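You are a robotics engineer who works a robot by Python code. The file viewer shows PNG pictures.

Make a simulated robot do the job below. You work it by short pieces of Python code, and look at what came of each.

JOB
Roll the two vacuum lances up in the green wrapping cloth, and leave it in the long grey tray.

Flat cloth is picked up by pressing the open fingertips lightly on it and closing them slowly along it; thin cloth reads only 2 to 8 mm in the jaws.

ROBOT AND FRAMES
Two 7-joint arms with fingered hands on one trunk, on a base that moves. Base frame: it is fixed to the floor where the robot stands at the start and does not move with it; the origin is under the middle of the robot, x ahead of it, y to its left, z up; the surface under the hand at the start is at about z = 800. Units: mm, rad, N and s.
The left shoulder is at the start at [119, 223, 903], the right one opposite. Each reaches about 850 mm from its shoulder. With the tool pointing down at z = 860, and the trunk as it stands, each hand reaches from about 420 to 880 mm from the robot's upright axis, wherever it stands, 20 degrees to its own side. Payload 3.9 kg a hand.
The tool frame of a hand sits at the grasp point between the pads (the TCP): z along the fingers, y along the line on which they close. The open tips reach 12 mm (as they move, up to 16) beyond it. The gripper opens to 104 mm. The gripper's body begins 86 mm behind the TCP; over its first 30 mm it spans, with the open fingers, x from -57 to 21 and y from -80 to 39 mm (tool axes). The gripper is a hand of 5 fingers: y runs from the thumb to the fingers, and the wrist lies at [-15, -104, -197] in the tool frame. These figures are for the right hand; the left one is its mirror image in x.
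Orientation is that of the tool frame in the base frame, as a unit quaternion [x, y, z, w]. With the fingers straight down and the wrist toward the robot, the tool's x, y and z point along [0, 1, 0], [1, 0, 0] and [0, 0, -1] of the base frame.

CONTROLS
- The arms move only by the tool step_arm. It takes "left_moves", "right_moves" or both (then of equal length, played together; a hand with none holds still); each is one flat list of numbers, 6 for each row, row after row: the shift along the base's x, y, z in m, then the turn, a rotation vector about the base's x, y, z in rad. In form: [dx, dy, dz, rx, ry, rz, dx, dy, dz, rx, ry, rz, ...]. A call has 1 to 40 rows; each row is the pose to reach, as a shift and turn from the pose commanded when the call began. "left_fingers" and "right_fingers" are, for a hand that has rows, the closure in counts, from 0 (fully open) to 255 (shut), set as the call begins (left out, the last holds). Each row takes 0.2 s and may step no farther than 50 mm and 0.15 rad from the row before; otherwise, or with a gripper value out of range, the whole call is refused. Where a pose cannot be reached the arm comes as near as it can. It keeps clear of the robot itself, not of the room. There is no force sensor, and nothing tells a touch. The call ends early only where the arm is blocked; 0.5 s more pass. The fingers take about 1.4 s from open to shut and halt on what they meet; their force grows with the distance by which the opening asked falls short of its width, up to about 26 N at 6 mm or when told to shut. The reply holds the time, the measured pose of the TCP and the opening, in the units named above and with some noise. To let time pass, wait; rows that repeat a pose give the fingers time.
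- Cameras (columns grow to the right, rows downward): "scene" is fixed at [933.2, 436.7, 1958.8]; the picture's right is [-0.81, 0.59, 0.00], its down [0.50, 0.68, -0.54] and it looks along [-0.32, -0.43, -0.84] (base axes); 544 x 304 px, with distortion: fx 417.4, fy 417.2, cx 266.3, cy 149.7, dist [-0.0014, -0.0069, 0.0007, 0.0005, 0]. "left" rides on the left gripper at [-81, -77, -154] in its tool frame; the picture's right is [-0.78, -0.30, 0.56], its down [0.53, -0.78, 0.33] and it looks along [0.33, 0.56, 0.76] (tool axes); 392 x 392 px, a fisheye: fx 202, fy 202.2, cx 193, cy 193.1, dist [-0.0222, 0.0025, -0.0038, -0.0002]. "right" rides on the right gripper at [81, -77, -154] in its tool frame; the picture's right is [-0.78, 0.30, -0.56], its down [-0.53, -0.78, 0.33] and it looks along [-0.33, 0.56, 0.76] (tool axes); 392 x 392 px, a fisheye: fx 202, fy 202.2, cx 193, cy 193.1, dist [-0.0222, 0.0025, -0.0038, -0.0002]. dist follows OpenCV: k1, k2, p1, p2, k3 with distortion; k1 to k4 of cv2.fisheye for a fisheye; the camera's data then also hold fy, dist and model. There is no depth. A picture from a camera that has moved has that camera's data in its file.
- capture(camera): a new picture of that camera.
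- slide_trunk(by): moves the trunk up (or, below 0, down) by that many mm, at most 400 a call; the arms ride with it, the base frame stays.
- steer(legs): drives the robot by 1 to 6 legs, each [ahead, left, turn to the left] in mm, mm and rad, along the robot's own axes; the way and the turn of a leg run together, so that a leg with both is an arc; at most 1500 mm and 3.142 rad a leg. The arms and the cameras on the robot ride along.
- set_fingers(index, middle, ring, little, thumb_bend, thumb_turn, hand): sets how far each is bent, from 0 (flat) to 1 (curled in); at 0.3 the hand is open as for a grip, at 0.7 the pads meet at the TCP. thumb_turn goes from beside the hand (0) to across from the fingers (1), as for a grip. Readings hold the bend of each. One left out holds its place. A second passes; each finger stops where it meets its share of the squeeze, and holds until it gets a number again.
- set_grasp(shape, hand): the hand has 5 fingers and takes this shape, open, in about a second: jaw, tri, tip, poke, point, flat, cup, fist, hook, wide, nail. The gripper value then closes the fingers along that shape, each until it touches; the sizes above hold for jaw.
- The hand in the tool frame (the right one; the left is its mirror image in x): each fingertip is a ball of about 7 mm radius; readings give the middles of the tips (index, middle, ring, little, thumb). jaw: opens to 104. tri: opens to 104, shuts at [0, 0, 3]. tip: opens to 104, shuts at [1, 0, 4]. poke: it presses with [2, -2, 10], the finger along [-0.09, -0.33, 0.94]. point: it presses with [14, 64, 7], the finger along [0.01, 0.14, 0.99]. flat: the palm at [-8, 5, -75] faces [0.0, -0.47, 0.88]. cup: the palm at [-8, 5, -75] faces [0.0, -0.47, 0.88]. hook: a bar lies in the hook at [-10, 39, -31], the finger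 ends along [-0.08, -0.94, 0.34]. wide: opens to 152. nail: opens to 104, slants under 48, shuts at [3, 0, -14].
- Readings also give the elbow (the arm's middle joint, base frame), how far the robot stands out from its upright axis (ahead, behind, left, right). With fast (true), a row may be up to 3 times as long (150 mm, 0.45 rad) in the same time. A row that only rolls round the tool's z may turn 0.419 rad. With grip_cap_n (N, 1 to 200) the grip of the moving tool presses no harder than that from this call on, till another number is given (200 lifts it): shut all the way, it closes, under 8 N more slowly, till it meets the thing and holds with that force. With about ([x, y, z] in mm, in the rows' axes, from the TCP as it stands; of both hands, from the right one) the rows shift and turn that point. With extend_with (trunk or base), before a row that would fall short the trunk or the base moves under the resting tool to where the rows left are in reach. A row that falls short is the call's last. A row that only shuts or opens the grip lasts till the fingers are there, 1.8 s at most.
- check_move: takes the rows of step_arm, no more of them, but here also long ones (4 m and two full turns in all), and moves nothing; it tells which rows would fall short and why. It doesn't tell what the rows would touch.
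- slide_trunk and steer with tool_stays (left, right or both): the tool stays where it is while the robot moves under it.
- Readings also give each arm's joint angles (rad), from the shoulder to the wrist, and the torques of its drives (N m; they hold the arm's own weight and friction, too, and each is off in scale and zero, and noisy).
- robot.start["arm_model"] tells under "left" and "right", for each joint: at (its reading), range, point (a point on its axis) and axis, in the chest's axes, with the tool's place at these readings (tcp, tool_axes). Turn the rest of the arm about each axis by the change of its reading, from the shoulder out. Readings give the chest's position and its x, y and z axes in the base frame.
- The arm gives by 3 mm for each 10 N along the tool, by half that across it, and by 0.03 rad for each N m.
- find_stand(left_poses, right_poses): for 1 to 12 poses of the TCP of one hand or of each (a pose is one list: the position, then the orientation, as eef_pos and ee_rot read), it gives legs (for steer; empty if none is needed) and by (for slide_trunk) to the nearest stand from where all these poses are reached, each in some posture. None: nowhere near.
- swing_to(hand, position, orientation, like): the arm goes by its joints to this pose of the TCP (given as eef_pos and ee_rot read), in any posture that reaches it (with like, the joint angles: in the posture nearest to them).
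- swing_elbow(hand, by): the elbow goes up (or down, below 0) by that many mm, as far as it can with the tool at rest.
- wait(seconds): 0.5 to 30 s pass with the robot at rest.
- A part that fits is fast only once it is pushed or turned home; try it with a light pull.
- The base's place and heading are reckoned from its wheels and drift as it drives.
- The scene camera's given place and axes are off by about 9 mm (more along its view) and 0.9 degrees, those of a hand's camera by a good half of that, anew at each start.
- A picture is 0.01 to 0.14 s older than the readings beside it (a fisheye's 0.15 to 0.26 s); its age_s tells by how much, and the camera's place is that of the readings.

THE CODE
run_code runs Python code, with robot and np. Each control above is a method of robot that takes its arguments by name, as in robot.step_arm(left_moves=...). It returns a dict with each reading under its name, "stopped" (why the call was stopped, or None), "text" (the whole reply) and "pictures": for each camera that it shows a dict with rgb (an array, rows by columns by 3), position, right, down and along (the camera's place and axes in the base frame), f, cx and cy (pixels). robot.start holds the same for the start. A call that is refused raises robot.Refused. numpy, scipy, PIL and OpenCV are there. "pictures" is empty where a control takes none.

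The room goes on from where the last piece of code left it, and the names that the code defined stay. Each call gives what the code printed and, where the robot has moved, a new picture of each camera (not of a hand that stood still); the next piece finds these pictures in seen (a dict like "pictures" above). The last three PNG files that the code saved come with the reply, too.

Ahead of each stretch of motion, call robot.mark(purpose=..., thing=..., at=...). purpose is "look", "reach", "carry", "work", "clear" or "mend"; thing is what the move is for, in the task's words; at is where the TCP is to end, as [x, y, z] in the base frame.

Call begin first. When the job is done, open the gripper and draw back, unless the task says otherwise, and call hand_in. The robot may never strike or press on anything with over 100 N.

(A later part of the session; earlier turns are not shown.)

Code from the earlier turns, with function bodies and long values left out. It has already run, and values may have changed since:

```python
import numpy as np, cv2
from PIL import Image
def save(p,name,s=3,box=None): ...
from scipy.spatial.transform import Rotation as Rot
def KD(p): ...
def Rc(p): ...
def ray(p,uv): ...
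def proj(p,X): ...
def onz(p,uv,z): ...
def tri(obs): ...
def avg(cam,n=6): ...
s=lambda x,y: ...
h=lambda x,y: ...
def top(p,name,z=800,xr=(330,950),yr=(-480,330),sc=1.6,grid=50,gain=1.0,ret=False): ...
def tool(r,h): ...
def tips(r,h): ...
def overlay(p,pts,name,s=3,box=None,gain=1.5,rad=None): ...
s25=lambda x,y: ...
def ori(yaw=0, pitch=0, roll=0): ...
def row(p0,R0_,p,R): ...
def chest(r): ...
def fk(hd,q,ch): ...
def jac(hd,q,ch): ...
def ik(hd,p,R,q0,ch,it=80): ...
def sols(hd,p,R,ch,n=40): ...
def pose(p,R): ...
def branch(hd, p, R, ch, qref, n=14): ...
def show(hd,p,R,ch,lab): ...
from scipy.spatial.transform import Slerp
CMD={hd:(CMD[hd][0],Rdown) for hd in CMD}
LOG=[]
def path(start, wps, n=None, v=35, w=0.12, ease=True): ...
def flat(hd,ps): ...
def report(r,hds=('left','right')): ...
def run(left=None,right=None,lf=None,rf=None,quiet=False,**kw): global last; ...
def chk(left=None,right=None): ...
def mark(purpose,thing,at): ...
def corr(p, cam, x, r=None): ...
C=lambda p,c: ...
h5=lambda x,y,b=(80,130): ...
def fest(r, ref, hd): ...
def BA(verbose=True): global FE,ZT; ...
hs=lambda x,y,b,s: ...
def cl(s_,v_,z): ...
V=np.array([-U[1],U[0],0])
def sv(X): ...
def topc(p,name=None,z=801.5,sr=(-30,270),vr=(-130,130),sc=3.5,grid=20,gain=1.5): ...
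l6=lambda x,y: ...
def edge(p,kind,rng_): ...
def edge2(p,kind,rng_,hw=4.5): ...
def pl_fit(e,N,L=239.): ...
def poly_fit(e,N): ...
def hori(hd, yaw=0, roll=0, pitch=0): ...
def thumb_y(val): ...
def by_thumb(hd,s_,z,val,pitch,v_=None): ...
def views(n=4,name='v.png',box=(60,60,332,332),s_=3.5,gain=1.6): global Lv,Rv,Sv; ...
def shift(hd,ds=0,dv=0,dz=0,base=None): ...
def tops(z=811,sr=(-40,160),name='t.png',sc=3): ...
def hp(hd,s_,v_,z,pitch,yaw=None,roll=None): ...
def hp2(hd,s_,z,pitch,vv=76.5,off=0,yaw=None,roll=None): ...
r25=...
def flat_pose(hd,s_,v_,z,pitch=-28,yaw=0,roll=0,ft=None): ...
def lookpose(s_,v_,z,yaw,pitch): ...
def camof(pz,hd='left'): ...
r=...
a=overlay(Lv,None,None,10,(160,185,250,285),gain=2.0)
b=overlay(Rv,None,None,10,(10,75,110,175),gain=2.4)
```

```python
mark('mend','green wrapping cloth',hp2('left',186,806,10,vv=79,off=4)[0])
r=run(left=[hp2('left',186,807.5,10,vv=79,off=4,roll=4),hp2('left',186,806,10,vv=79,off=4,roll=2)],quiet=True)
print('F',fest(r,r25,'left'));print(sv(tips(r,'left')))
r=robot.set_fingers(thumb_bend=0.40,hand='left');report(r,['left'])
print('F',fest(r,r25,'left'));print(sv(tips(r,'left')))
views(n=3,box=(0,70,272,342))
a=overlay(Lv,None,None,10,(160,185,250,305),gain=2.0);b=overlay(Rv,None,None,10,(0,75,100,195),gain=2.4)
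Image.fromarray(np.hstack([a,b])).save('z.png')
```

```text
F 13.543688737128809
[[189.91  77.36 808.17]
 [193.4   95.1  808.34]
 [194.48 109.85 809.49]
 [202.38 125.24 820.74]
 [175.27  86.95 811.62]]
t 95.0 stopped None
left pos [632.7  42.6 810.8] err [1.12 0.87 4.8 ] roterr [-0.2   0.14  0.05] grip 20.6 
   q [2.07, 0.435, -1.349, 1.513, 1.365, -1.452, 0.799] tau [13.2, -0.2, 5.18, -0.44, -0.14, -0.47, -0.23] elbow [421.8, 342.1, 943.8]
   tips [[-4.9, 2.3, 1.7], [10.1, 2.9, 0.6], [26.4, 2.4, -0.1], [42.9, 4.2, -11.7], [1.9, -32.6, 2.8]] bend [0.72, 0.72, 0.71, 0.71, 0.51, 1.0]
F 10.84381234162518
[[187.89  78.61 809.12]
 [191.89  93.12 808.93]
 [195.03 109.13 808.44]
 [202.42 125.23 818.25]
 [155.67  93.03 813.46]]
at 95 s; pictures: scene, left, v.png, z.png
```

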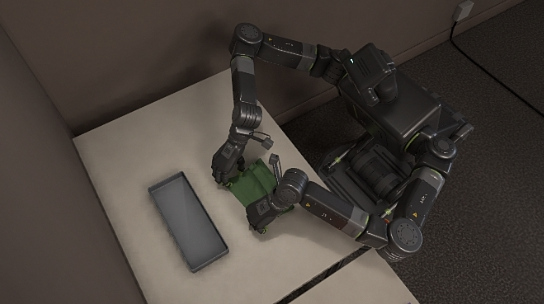

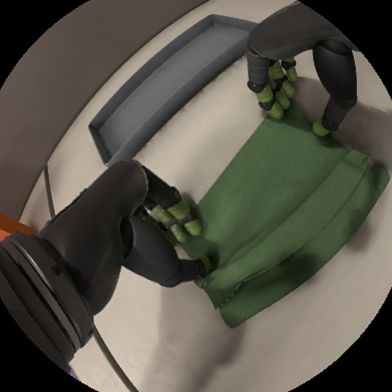

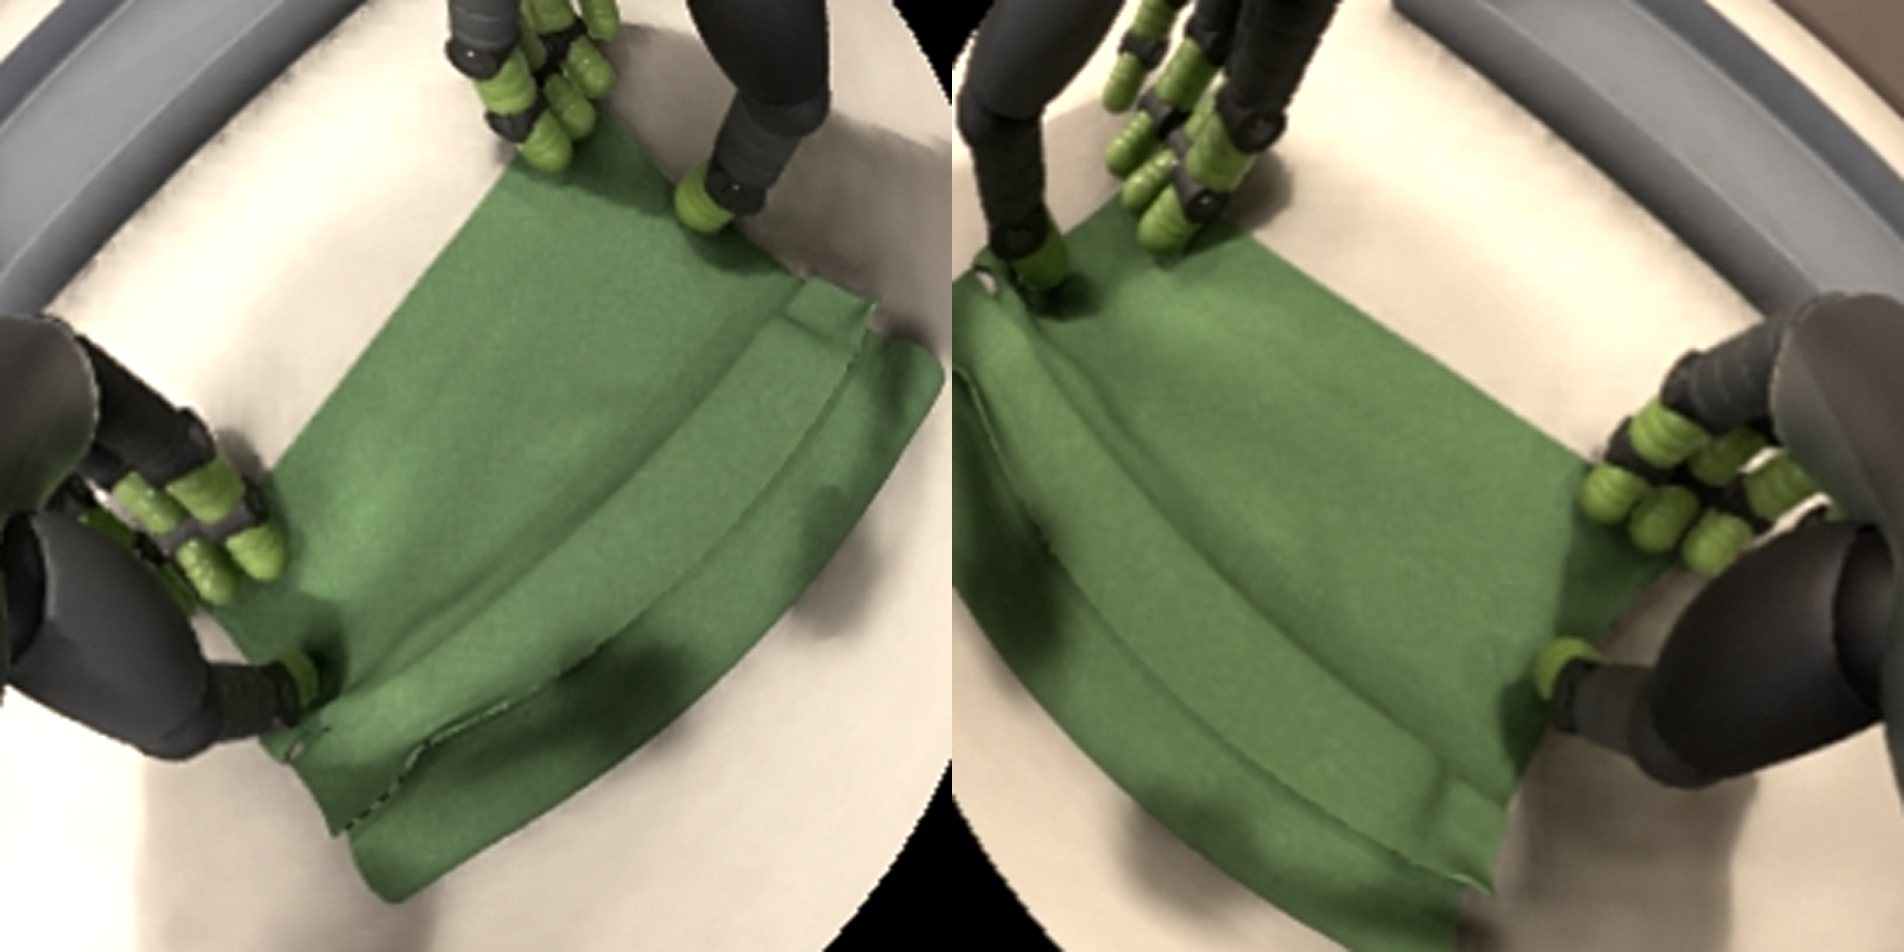

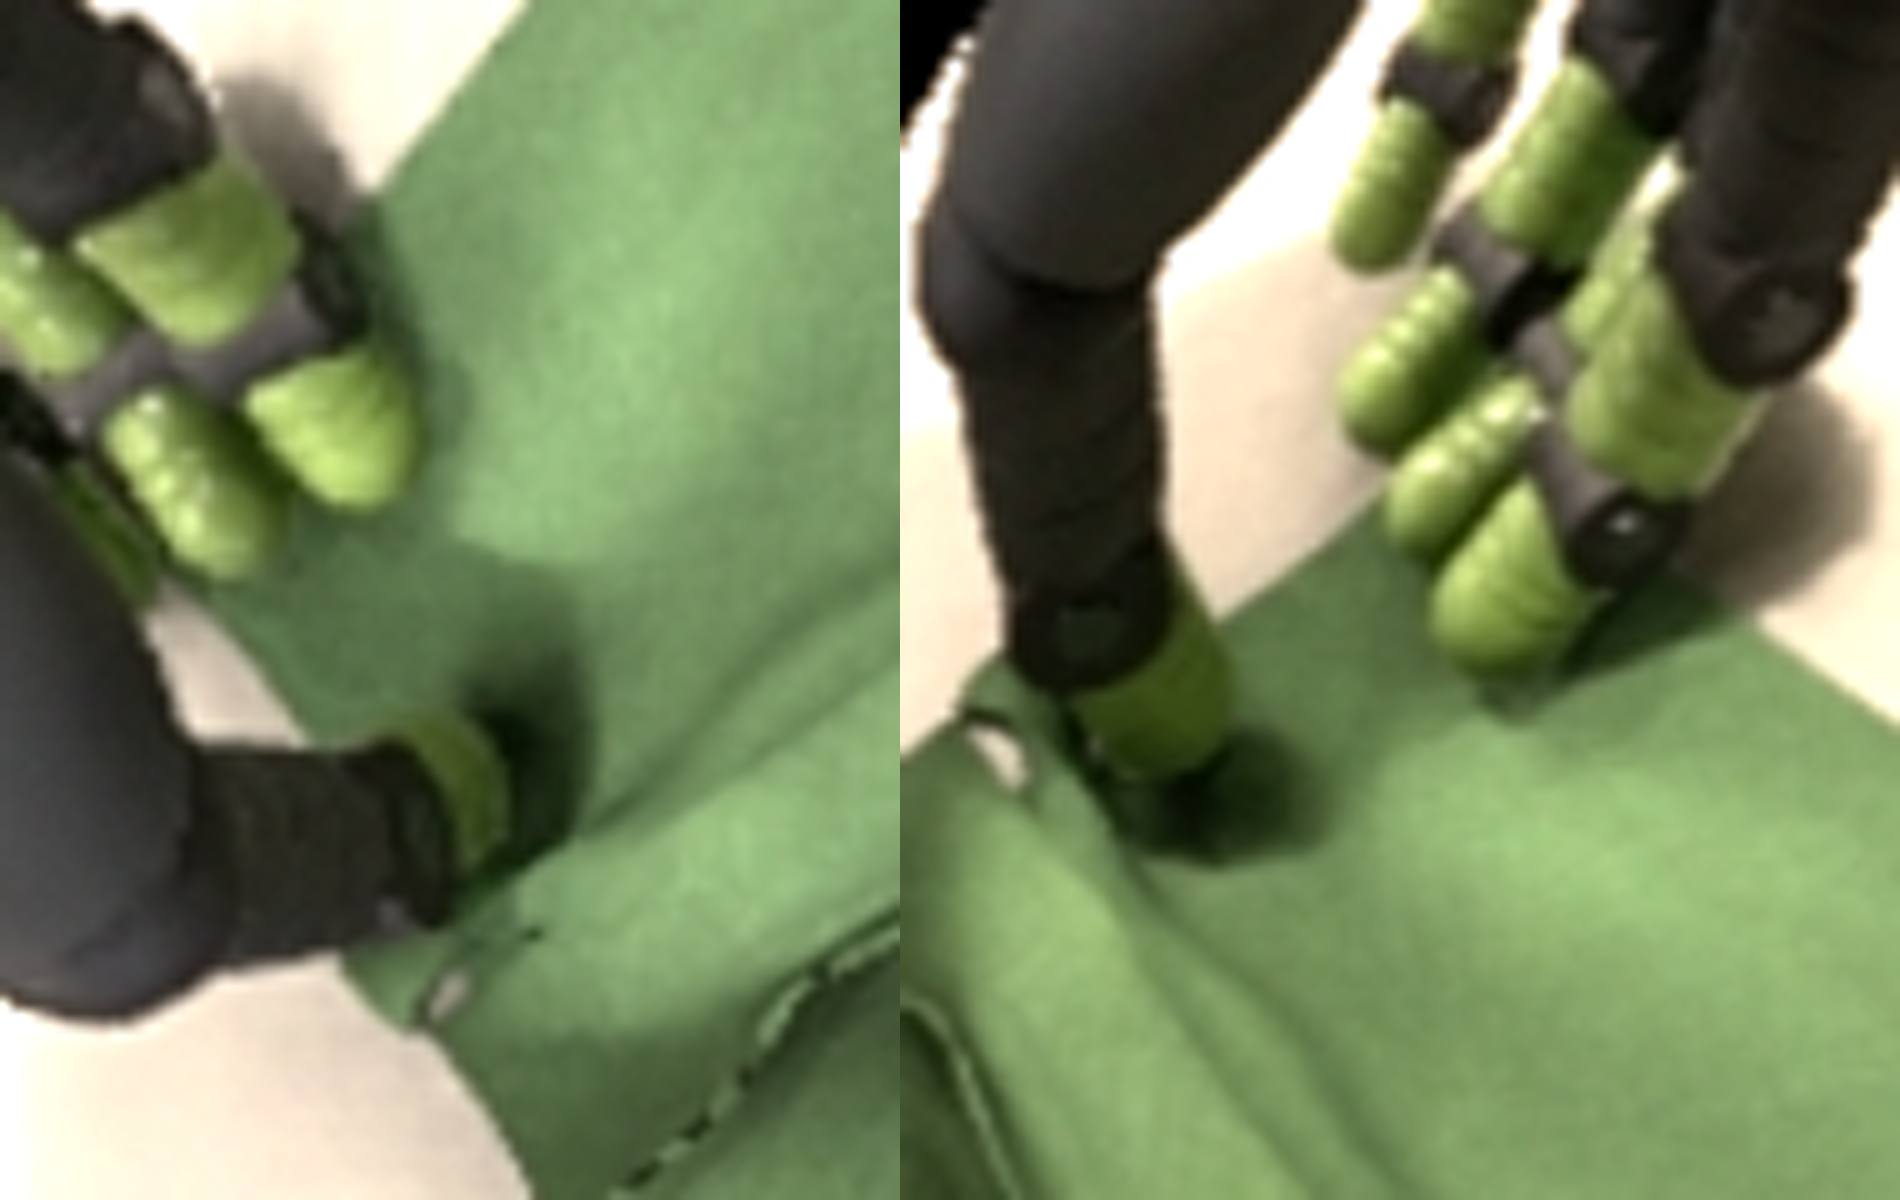

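```python
mark('mend','green wrapping cloth',hp2('left',208,832,10,vv=79,off=4)[0])
pl=[hp2('left',186,809.3,9,vv=79,off=4,roll=2)]+[hp2('left',186+24*u,809.5,8,vv=79,off=4,roll=2) for u in(0.1,0.35,0.65,0.9,1,1)]+[hp2('left',210,z,8,vv=79,off=4,roll=2) for z in(814,822,830)]
r=run(left=pl);print(sv(tips(r,'left')))
views(n=3,box=(0,70,272,342));tops(z=801.5,sr=(30,250),sc=3)
```

```text
t 97.5 stopped None
left pos [654.7  40.2 832. ] err [-0.8   0.43  2.  ] roterr [0.07 0.06 0.25] grip 36.9 
   q [2.112, 0.393, -1.351, 1.414, 1.365, -1.443, 0.742] tau [16.69, 0.85, 7.41, -1.18, -0.46, 0.33, -0.2] elbow [424.9, 333.5, 949.7]
   tips [[-5.5, 7.9, 4.3], [11.5, 7.2, 4.0], [26.4, 2.4, -0.1], [42.9, 4.2, -11.7], [2.1, -43.6, 2.9]] bend [0.69, 0.7, 0.71, 0.71, 0.45, 1.0]
[[214.99  76.12 827.03]
 [217.99  92.85 826.31]
 [217.14 108.57 830.05]
 [224.12 124.65 840.2 ]
 [167.09  94.93 834.97]]
at 98 s; pictures: scene, left, v.png, t.png
```

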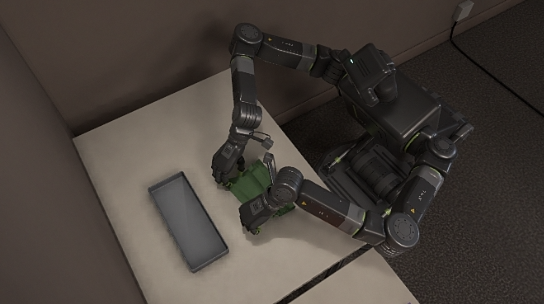

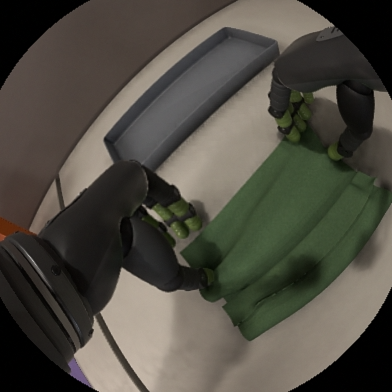

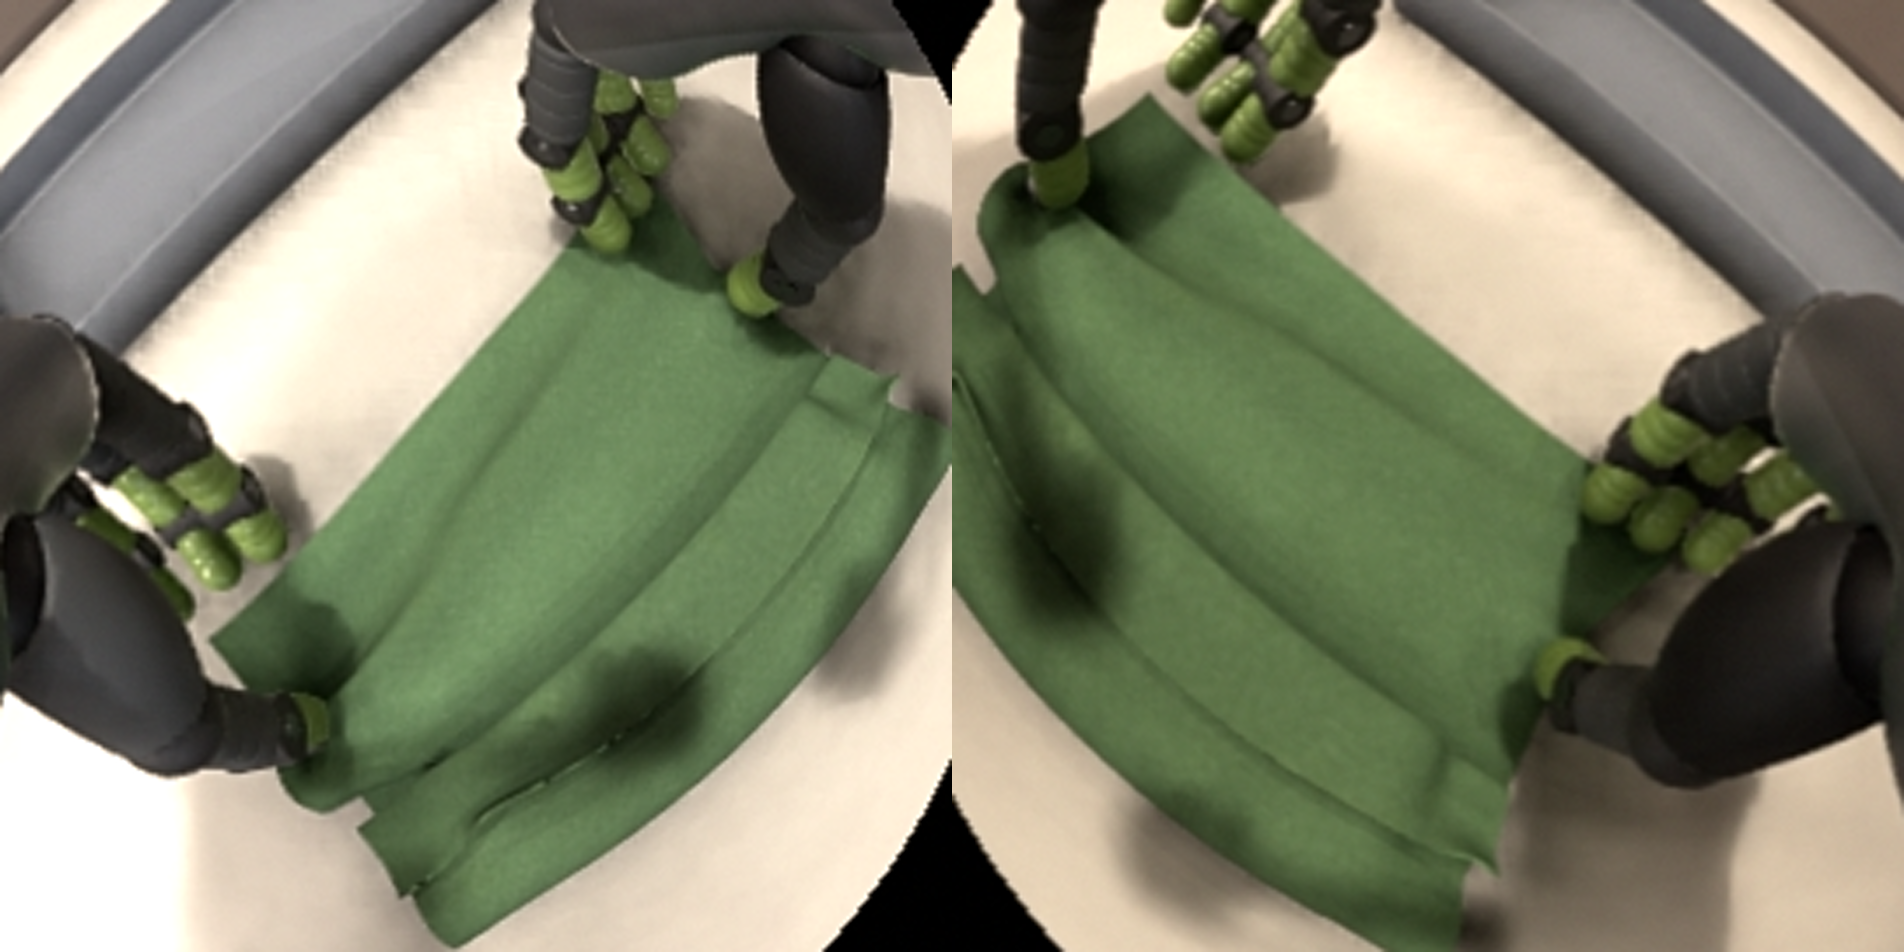

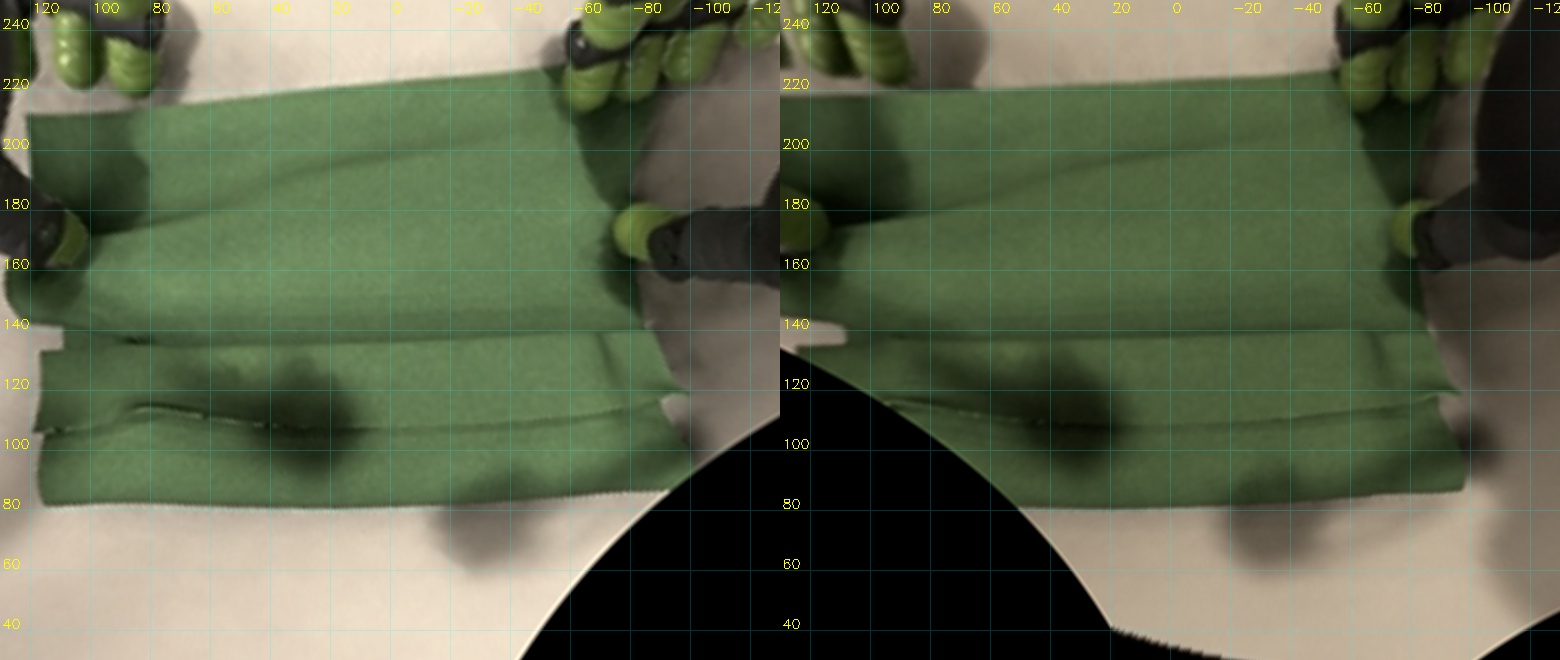

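```python
import inspect
views(4)
```

```text
at 98 s; pictures: v.png
```

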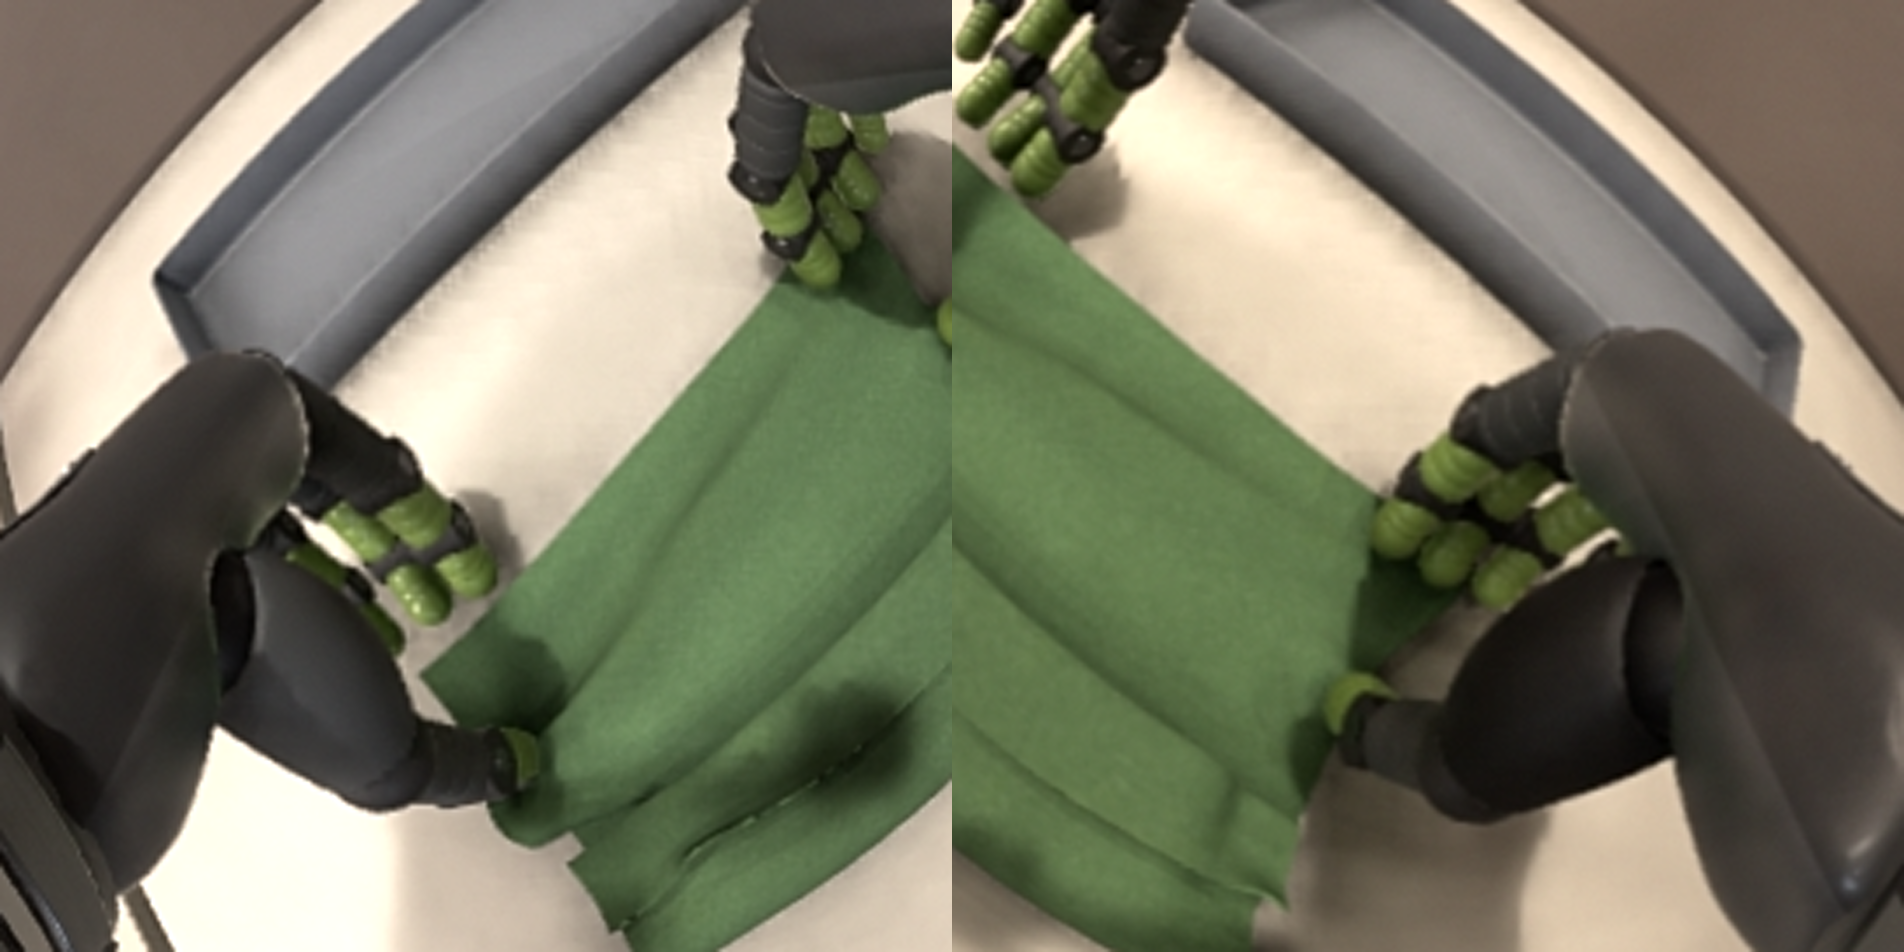

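```python
Lv=C(avg('left',12),'left');Rv=C(avg('right',12),'right');Sv=C(avg('scene',12),'scene')
r=last
print({k:r[k] for k in r if k not in('pictures','text')})
tp=tips(r,'left'); print('left tips',[np.round(np.r_[sv(t)],1) for t in tp], tp[:,2])
th=tp[4]
for nm,cam in(('L',Lv),('R',Rv),('S',Sv)):
    print(nm,proj(cam,th[None]))
u=proj(Lv,th[None])[0]; a=overlay(Lv,None,None,12,(int(u[0])-40,int(u[1])-40,int(u[0])+40,int(u[1])+40),gain=2.2)
u=proj(Rv,th[None])[0]; print(u); 
x0=max(0,int(u[0])-40); b=overlay(Rv,None,None,12,(x0,int(u[1])-40,x0+80,int(u[1])+40),gain=2.4)
Image.fromarray(np.hstack([a,b])).save('v.png')
u=proj(Sv,th[None])[0]
Image.fromarray(overlay(Sv,None,None,8,(int(u[0])-90,int(u[1])-70,int(u[0])+60,int(u[1])+50),gain=1.3)).save('s.png')
```

```text
{'stopped': None, 't': 97.5, 'left_eef_pos': [654.7, 40.2, 832.0], 'left_ee_rot': [0.803, 0.591, -0.067, -0.036], 'left_grip_width': 36.9, 'left_shape': 'fingers', 'left_bend': [0.69, 0.7, 0.71, 0.71, 0.45, 1.0], 'left_fingertips': [[-5.5, 7.9, 4.3], [11.5, 7.2, 4.0], [26.4, 2.4, -0.1], [42.9, 4.2, -11.7], [2.1, -43.6, 2.9]], 'left_joint angles': [2.112, 0.393, -1.351, 1.414, 1.365, -1.443, 0.742], 'left_joint torques': [16.69, 0.85, 7.41, -1.18, -0.46, 0.33, -0.2], 'left_elbow': [424.9, 333.5, 949.7], 'right_eef_pos': [628.6, -114.8, 814.3], 'right_ee_rot': [0.652, 0.756, 0.026, -0.051], 'right_grip_width': 33.0, 'right_shape': 'jaw', 'right_bend': [0.58, 0.58, 0.58, 0.57, 0.57, 1.0], 'right_fingertips': [[5.8, 23.3, 4.3], [-11.4, 22.9, 4.3], [-27.6, 23.0, 0.2], [-42.1, 26.2, -11.9], [-0.3, -24.8, 3.2]], 'right_joint angles': [2.389, 0.689, -1.791, 1.765, -1.702, 1.115, -2.103], 'right_joint torques': [13.98, -0.88, 5.32, -2.09, -0.44, 0.07, -0.12], 'right_elbow': [361.6, -415.1, 1009.3], "left joints allow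 a turn about the tool's z of": [1.571, -1.745], 'trunk travel left (down, up)': [-55.0, 337.0], 'robot x, y, heading': [3.2, -0.7, -0.004], 'stands out': [714.0, 455.0, 403.0, 488.0], 'chest position': [85.0, -0.7, 918.8], 'chest axes': [[0.9213, 0.0001, -0.3888], [0.0001, 1.0, 0.0005], [0.3888, -0.0005, 0.9213]]}
left tips [array([215. ,  76.1, 827. ]), array([218. ,  92.9, 826.3]), array([217.1, 108.6, 830.1]), array([224.1, 124.6, 840.2]), array([167.1,  94.9, 835. ])] [827.03 826.31 830.05 840.2  834.97]
L [[206.82 274.09]]
R [[ 32.09 119.86]]
S [[270.21 213.48]]
[ 32.09 119.86]
at 98 s; pictures: v.png, s.png
```

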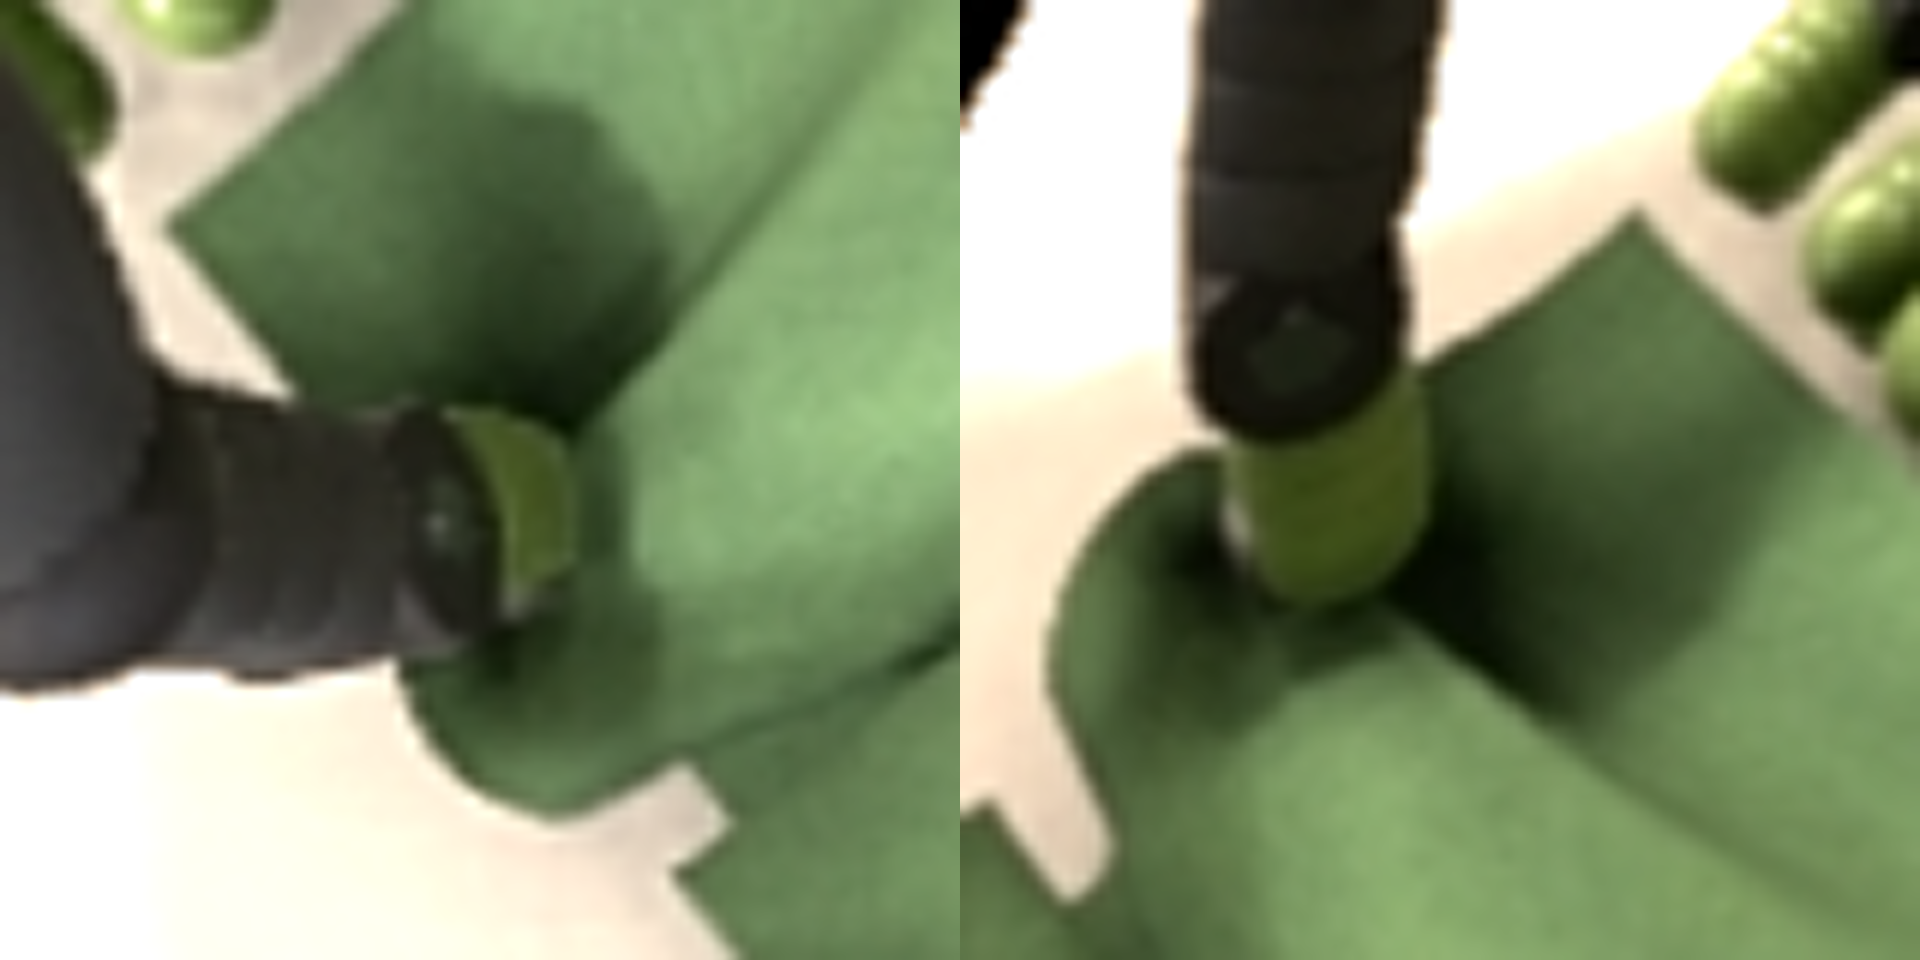

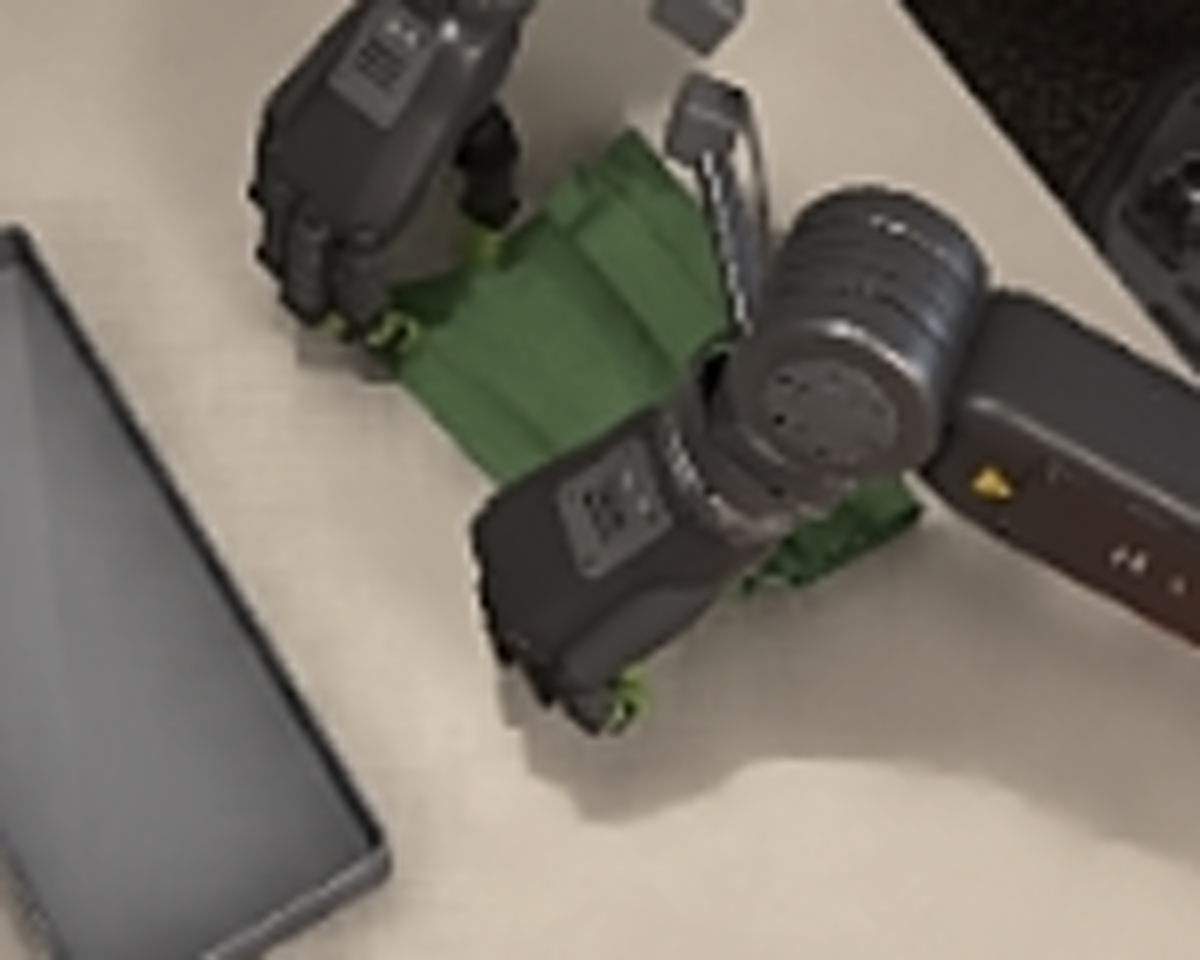

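```python
print(len(LOG))
for r in LOG[-12:]:
    try:
        p,R=tool(r,'left')
        print(r['t'],np.round(sv(p),1),r['left_bend'],r['left_fingertips'][0],r['left_fingertips'][4],round(fest(r,r25,'left'),1),round(fest(r,r25,'right'),1),list(r['pictures'].keys()))
    except Exception as e: print('err',e)
ims=[]
for r in LOG[-12:]:
    if 'left' in r['pictures']:
        im=r['pictures']['left']['rgb'][200:330,140:290]
        im=np.clip(im.astype(float)*1.7,0,255).astype(np.uint8)
        ims.append(np.array(Image.fromarray(im).resize((450,390),Image.BICUBIC)))
while len(ims)%4: ims.append(np.zeros_like(ims[0]))
Image.fromarray(np.vstack([np.hstack(ims[i:i+4]) for i in range(0,len(ims),4)])).save('v.png')
```

```text
48
75.1 [182.1  77.9 813.2] [0.58, 0.56, 0.58, 0.58, 0.57, 1.0] [-6.3, 22.9, 3.0] [0.1, -24.4, 2.6] 2.2 2.5 []
76.8 [181.4  76.8 814.2] [0.58, 0.58, 0.57, 0.58, 0.58, 1.0] [-6.3, 22.9, 3.0] [0.1, -24.4, 2.6] 4.0 7.0 []
79.0 [175.9  76.8 815. ] [0.71, 0.71, 0.72, 0.72, 0.7, 1.0] [-6.1, 1.2, 2.7] [1.1, -6.0, 3.4] 7.1 5.6 []
81.1 [168.1  81.5 836.9] [0.72, 0.71, 0.72, 0.72, 0.7, 1.0] [-4.7, -1.9, 2.7] [1.0, 0.3, 1.9] 0.4 0.2 []
83.0 [176.8  80.6 813.4] [0.72, 0.71, 0.72, 0.72, 0.7, 1.0] [-4.7, -1.9, 2.7] [1.0, 0.3, 1.9] 1.6 3.0 []
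84.8 [196.7  82.6 813.2] [0.57, 0.57, 0.58, 0.58, 0.56, 1.0] [-6.2, 22.4, 4.2] [0.0, -25.9, 4.1] 3.7 6.8 []
88.0 [197.7  83.2 814.1] [0.57, 0.59, 0.58, 0.58, 0.58, 1.0] [-6.2, 22.4, 4.2] [-1.2, -23.8, 2.4] 3.0 4.0 []
89.6 [194.3  83.7 837. ] [0.57, 0.57, 0.58, 0.58, 0.58, 1.0] [-6.2, 22.4, 4.2] [-1.2, -23.8, 2.4] 0.4 3.3 []
91.0 [196.6  82.9 823. ] [0.57, 0.57, 0.58, 0.58, 0.57, 1.0] [-6.2, 22.4, 4.2] [-1.2, -23.8, 2.4] 0.3 4.4 []
92.7 [185.8  85.5 810.9] [0.7, 0.71, 0.71, 0.71, 0.68, 1.0] [-6.6, 7.8, 2.6] [-1.7, -3.3, -0.1] 4.6 3.8 []
94.0 [185.9  84.5 812.6] [0.7, 0.71, 0.71, 0.71, 0.69, 1.0] [-5.7, 6.2, 3.9] [0.2, -10.6, 2.8] 13.5 4.1 []
97.5 [209.2  83.4 832. ] [0.69, 0.7, 0.71, 0.71, 0.45, 1.0] [-5.5, 7.9, 4.3] [2.1, -43.6, 2.9] 2.1 4.6 []
Traceback (most recent call last):
  File "code67", line 14, in <module>
    Image.fromarray(np.vstack([np.hstack(ims[i:i+4]) for i in range(0,len(ims),4)])).save('v.png')
                    ~~~~~~~~~^^^^^^^^^^^^^^^^^^^^^^^^^^^^^^^^^^^^^^^^^^^^^^^^^^^^^^
ValueError: need at least one array to concatenate
at 98 s; pictures: none, as the robot has not moved
```

```python
r=last
print('right tips',[np.round(sv(t),1) for t in tips(r,'right')])
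off=np.array([1.5,-43.6,3.0])
p0,R0=CMD['left']; th0=p0+R0.apply(off); print(np.round(sv(th0),1))
def thp(th,R): return (th-R.apply(off),R)
for yaw_,roll_,pit_ in[(0,45,0),(-10,45,0),(0,50,0),(10,45,-5)]:
    R1=hori('left',yaw_,roll_,pit_)
    n=10
    sl=Slerp([0,1],Rot.concatenate([R0,R1]))
    ps=[thp(th0+V*2*u+[0,0,3*u],sl(u)) for u in np.linspace(0,1,n+1)[1:]]
    ps+= [thp(th0+V*(2+d)+[0,0,3+d*.2],R1) for d in(5,10,15,20)]
    print(yaw_,roll_,pit_); chk(left=ps)
    T=np.array(r['left_fingertips']); print(np.round([sv(x) for x in ps[n-1][0]+R1.apply(T)],0).tolist())
```

```text
right tips [array([217. , -61.9, 810. ]), array([220.4, -78.6, 808.1]), array([224.4, -94.7, 810.4]), array([ 231.4, -109.2,  820.7]), array([171.6, -78.9, 811.8])]
[167.8  94.2 832.8]
0 45 0
every row is in reach
left fingertips at the last pose, as now bent (base frame): [[667.0, 67.0, 845.0], [667.0, 79.0, 833.0], [663.0, 93.0, 825.0], [666.0, 113.0, 822.0], [615.0, 77.0, 840.0]]
[[219.0, 90.0, 840.0], [219.0, 103.0, 828.0], [214.0, 116.0, 820.0], [216.0, 136.0, 817.0], [168.0, 97.0, 835.0]]
-10 45 0
every row is in reach
left fingertips at the last pose, as now bent (base frame): [[668.0, 76.0, 845.0], [665.0, 88.0, 833.0], [659.0, 101.0, 825.0], [659.0, 121.0, 822.0], [615.0, 77.0, 840.0]]
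[[220.0, 99.0, 840.0], [217.0, 111.0, 828.0], [210.0, 124.0, 820.0], [208.0, 144.0, 817.0], [168.0, 97.0, 835.0]]
0 50 0
every row is in reach
left fingertips at the last pose, as now bent (base frame): [[667.0, 67.0, 846.0], [666.0, 78.0, 833.0], [663.0, 92.0, 823.0], [666.0, 111.0, 818.0], [615.0, 77.0, 840.0]]
[[219.0, 91.0, 840.0], [219.0, 102.0, 828.0], [214.0, 115.0, 819.0], [216.0, 134.0, 814.0], [168.0, 97.0, 835.0]]
10 45 -5
every row is in reach
left fingertips at the last pose, as now bent (base frame): [[663.0, 58.0, 849.0], [667.0, 70.0, 838.0], [666.0, 85.0, 829.0], [673.0, 104.0, 827.0], [615.0, 78.0, 840.0]]
[[217.0, 81.0, 844.0], [219.0, 94.0, 833.0], [218.0, 108.0, 825.0], [223.0, 127.0, 822.0], [168.0, 97.0, 836.0]]
at 98 s; pictures: scene
```

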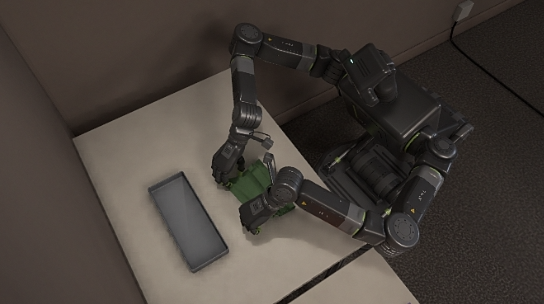

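```python
R1=hori('left',0,45,0); sl=Slerp([0,1],Rot.concatenate([R0,R1]))
uu=np.array([.04,.13,.25,.38,.51,.64,.76,.87,.95,1])
psL=[thp(th0+V*0*u+[0,0,2*u],sl(u)) for u in uu]
psL+=[thp(th0+V*d+[0,0,2+d*.2],R1) for d in(3,7,11,14,16)]
psR=path(CMD['right'],[hp2('right',195,807.5,2,vv=78,off=4,roll=3.5)],n=6); psR+= [psR[-1]]*(len(psL)-6)
mark('mend','green wrapping cloth',psL[-1][0])
r=run(left=psL,right=psR)
print('F right',fest(r,r25,'right'))
print('left thumb',np.round(sv(tips(r,'left')[4]),1),'right tips',[np.round(sv(t),1) for t in tips(r,'right')])
views(4)
```

```text
t 101.1 stopped None
left pos [657.4  66.8 842.3] err [-1.81 -0.99  1.07] roterr [0.   0.17 0.23] grip 36.8 
   q [1.798, 0.749, -1.105, 1.682, 1.421, -0.962, 1.096] tau [14.91, 2.93, 8.77, -0.23, -0.45, 0.63, -0.25] elbow [368.3, 434.3, 871.2]
   tips [[-5.5, 7.9, 4.3], [11.5, 7.2, 4.0], [26.4, 2.4, -0.1], [42.9, 4.2, -11.7], [1.4, -43.8, 3.1]] bend [0.69, 0.7, 0.71, 0.71, 0.47, 1.0]
right pos [ 628.8 -114.   813.4] err [1.07 1.48 5.9 ] roterr [ 0.15 -0.77  0.15] grip 32.6 
   q [2.402, 0.668, -1.798, 1.768, -1.724, 1.138, -2.094] tau [9.89, -1.33, 2.59, -1.55, -0.04, 0.7, -0.22] elbow [364.9, -409.7, 1014.3]
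   tips [[5.8, 23.3, 4.3], [-11.4, 22.9, 4.3], [-27.6, 23.0, 0.2], [-42.1, 26.2, -11.9], [-0.3, -24.8, 3.2]] bend [0.58, 0.58, 0.58, 0.57, 0.57, 1.0]
F right 11.912990579983676
left thumb [165.9 108.7 839.2] right tips [array([217.2, -61.2, 809. ]), array([220.7, -78. , 807.9]), array([224.6, -94. , 810.8]), array([ 231.4, -108.1,  821.8]), array([171.8, -78.2, 810.7])]
at 101 s; pictures: scene, left, v.png
```

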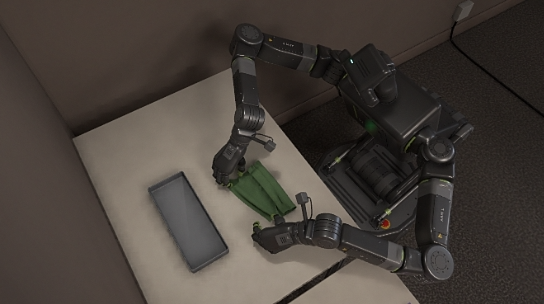

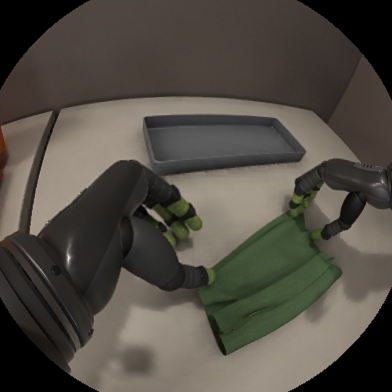

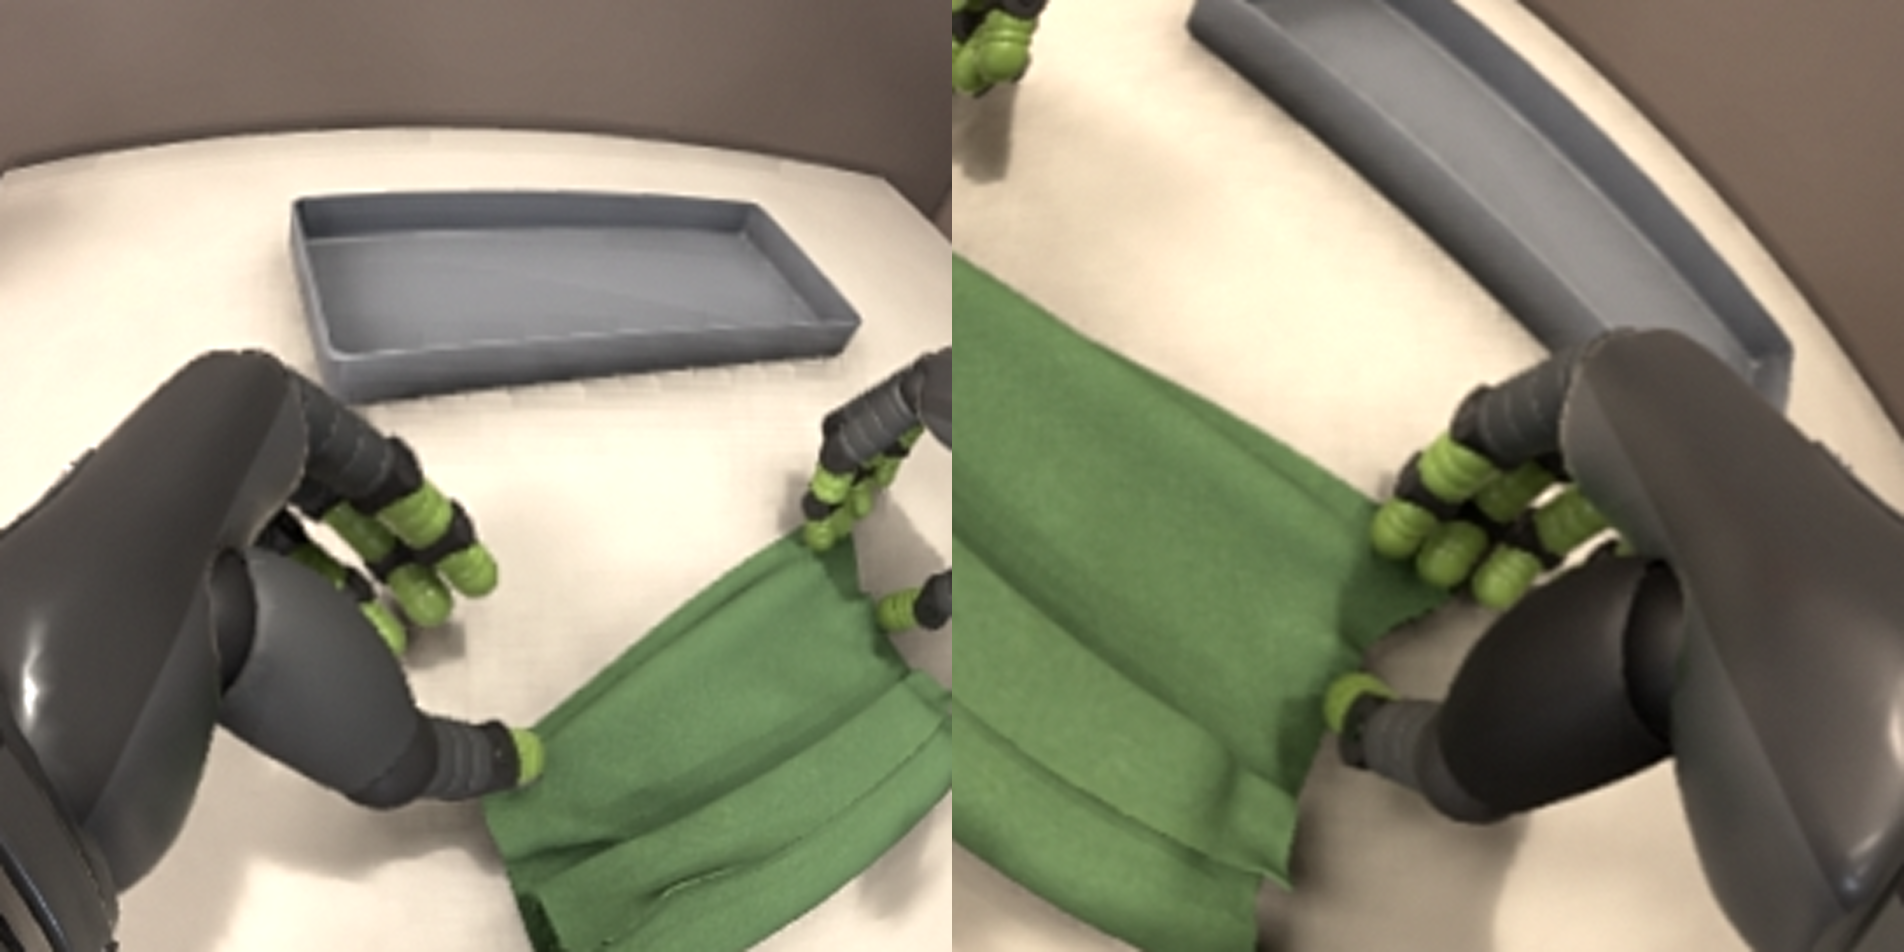

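```python
Lv=C(avg('left',12),'left');Rv=C(avg('right',12),'right');Sv=C(avg('scene',12),'scene')
th=tips(r,'left')[4]
u=proj(Lv,th[None])[0]; a=overlay(Lv,None,None,8,(int(u[0])-50,int(u[1])-35,int(u[0])+70,int(u[1])+85),gain=2.2)
u=proj(Rv,th[None])[0]; print(u); 
x0=max(0,int(u[0])-40); b=overlay(Rv,None,None,8,(x0,int(u[1])-40,x0+120,int(u[1])+80),gain=2.2)
Image.fromarray(np.hstack([a,b])).save('v.png')
u=proj(Sv,th[None])[0]
Image.fromarray(overlay(Sv,None,None,10,(int(u[0])-70,int(u[1])-70,int(u[0])+50,int(u[1])+30),gain=1.3)).save('s.png')
```

```text
[ 24.28 104.1 ]
at 101 s; pictures: v.png, s.png
```

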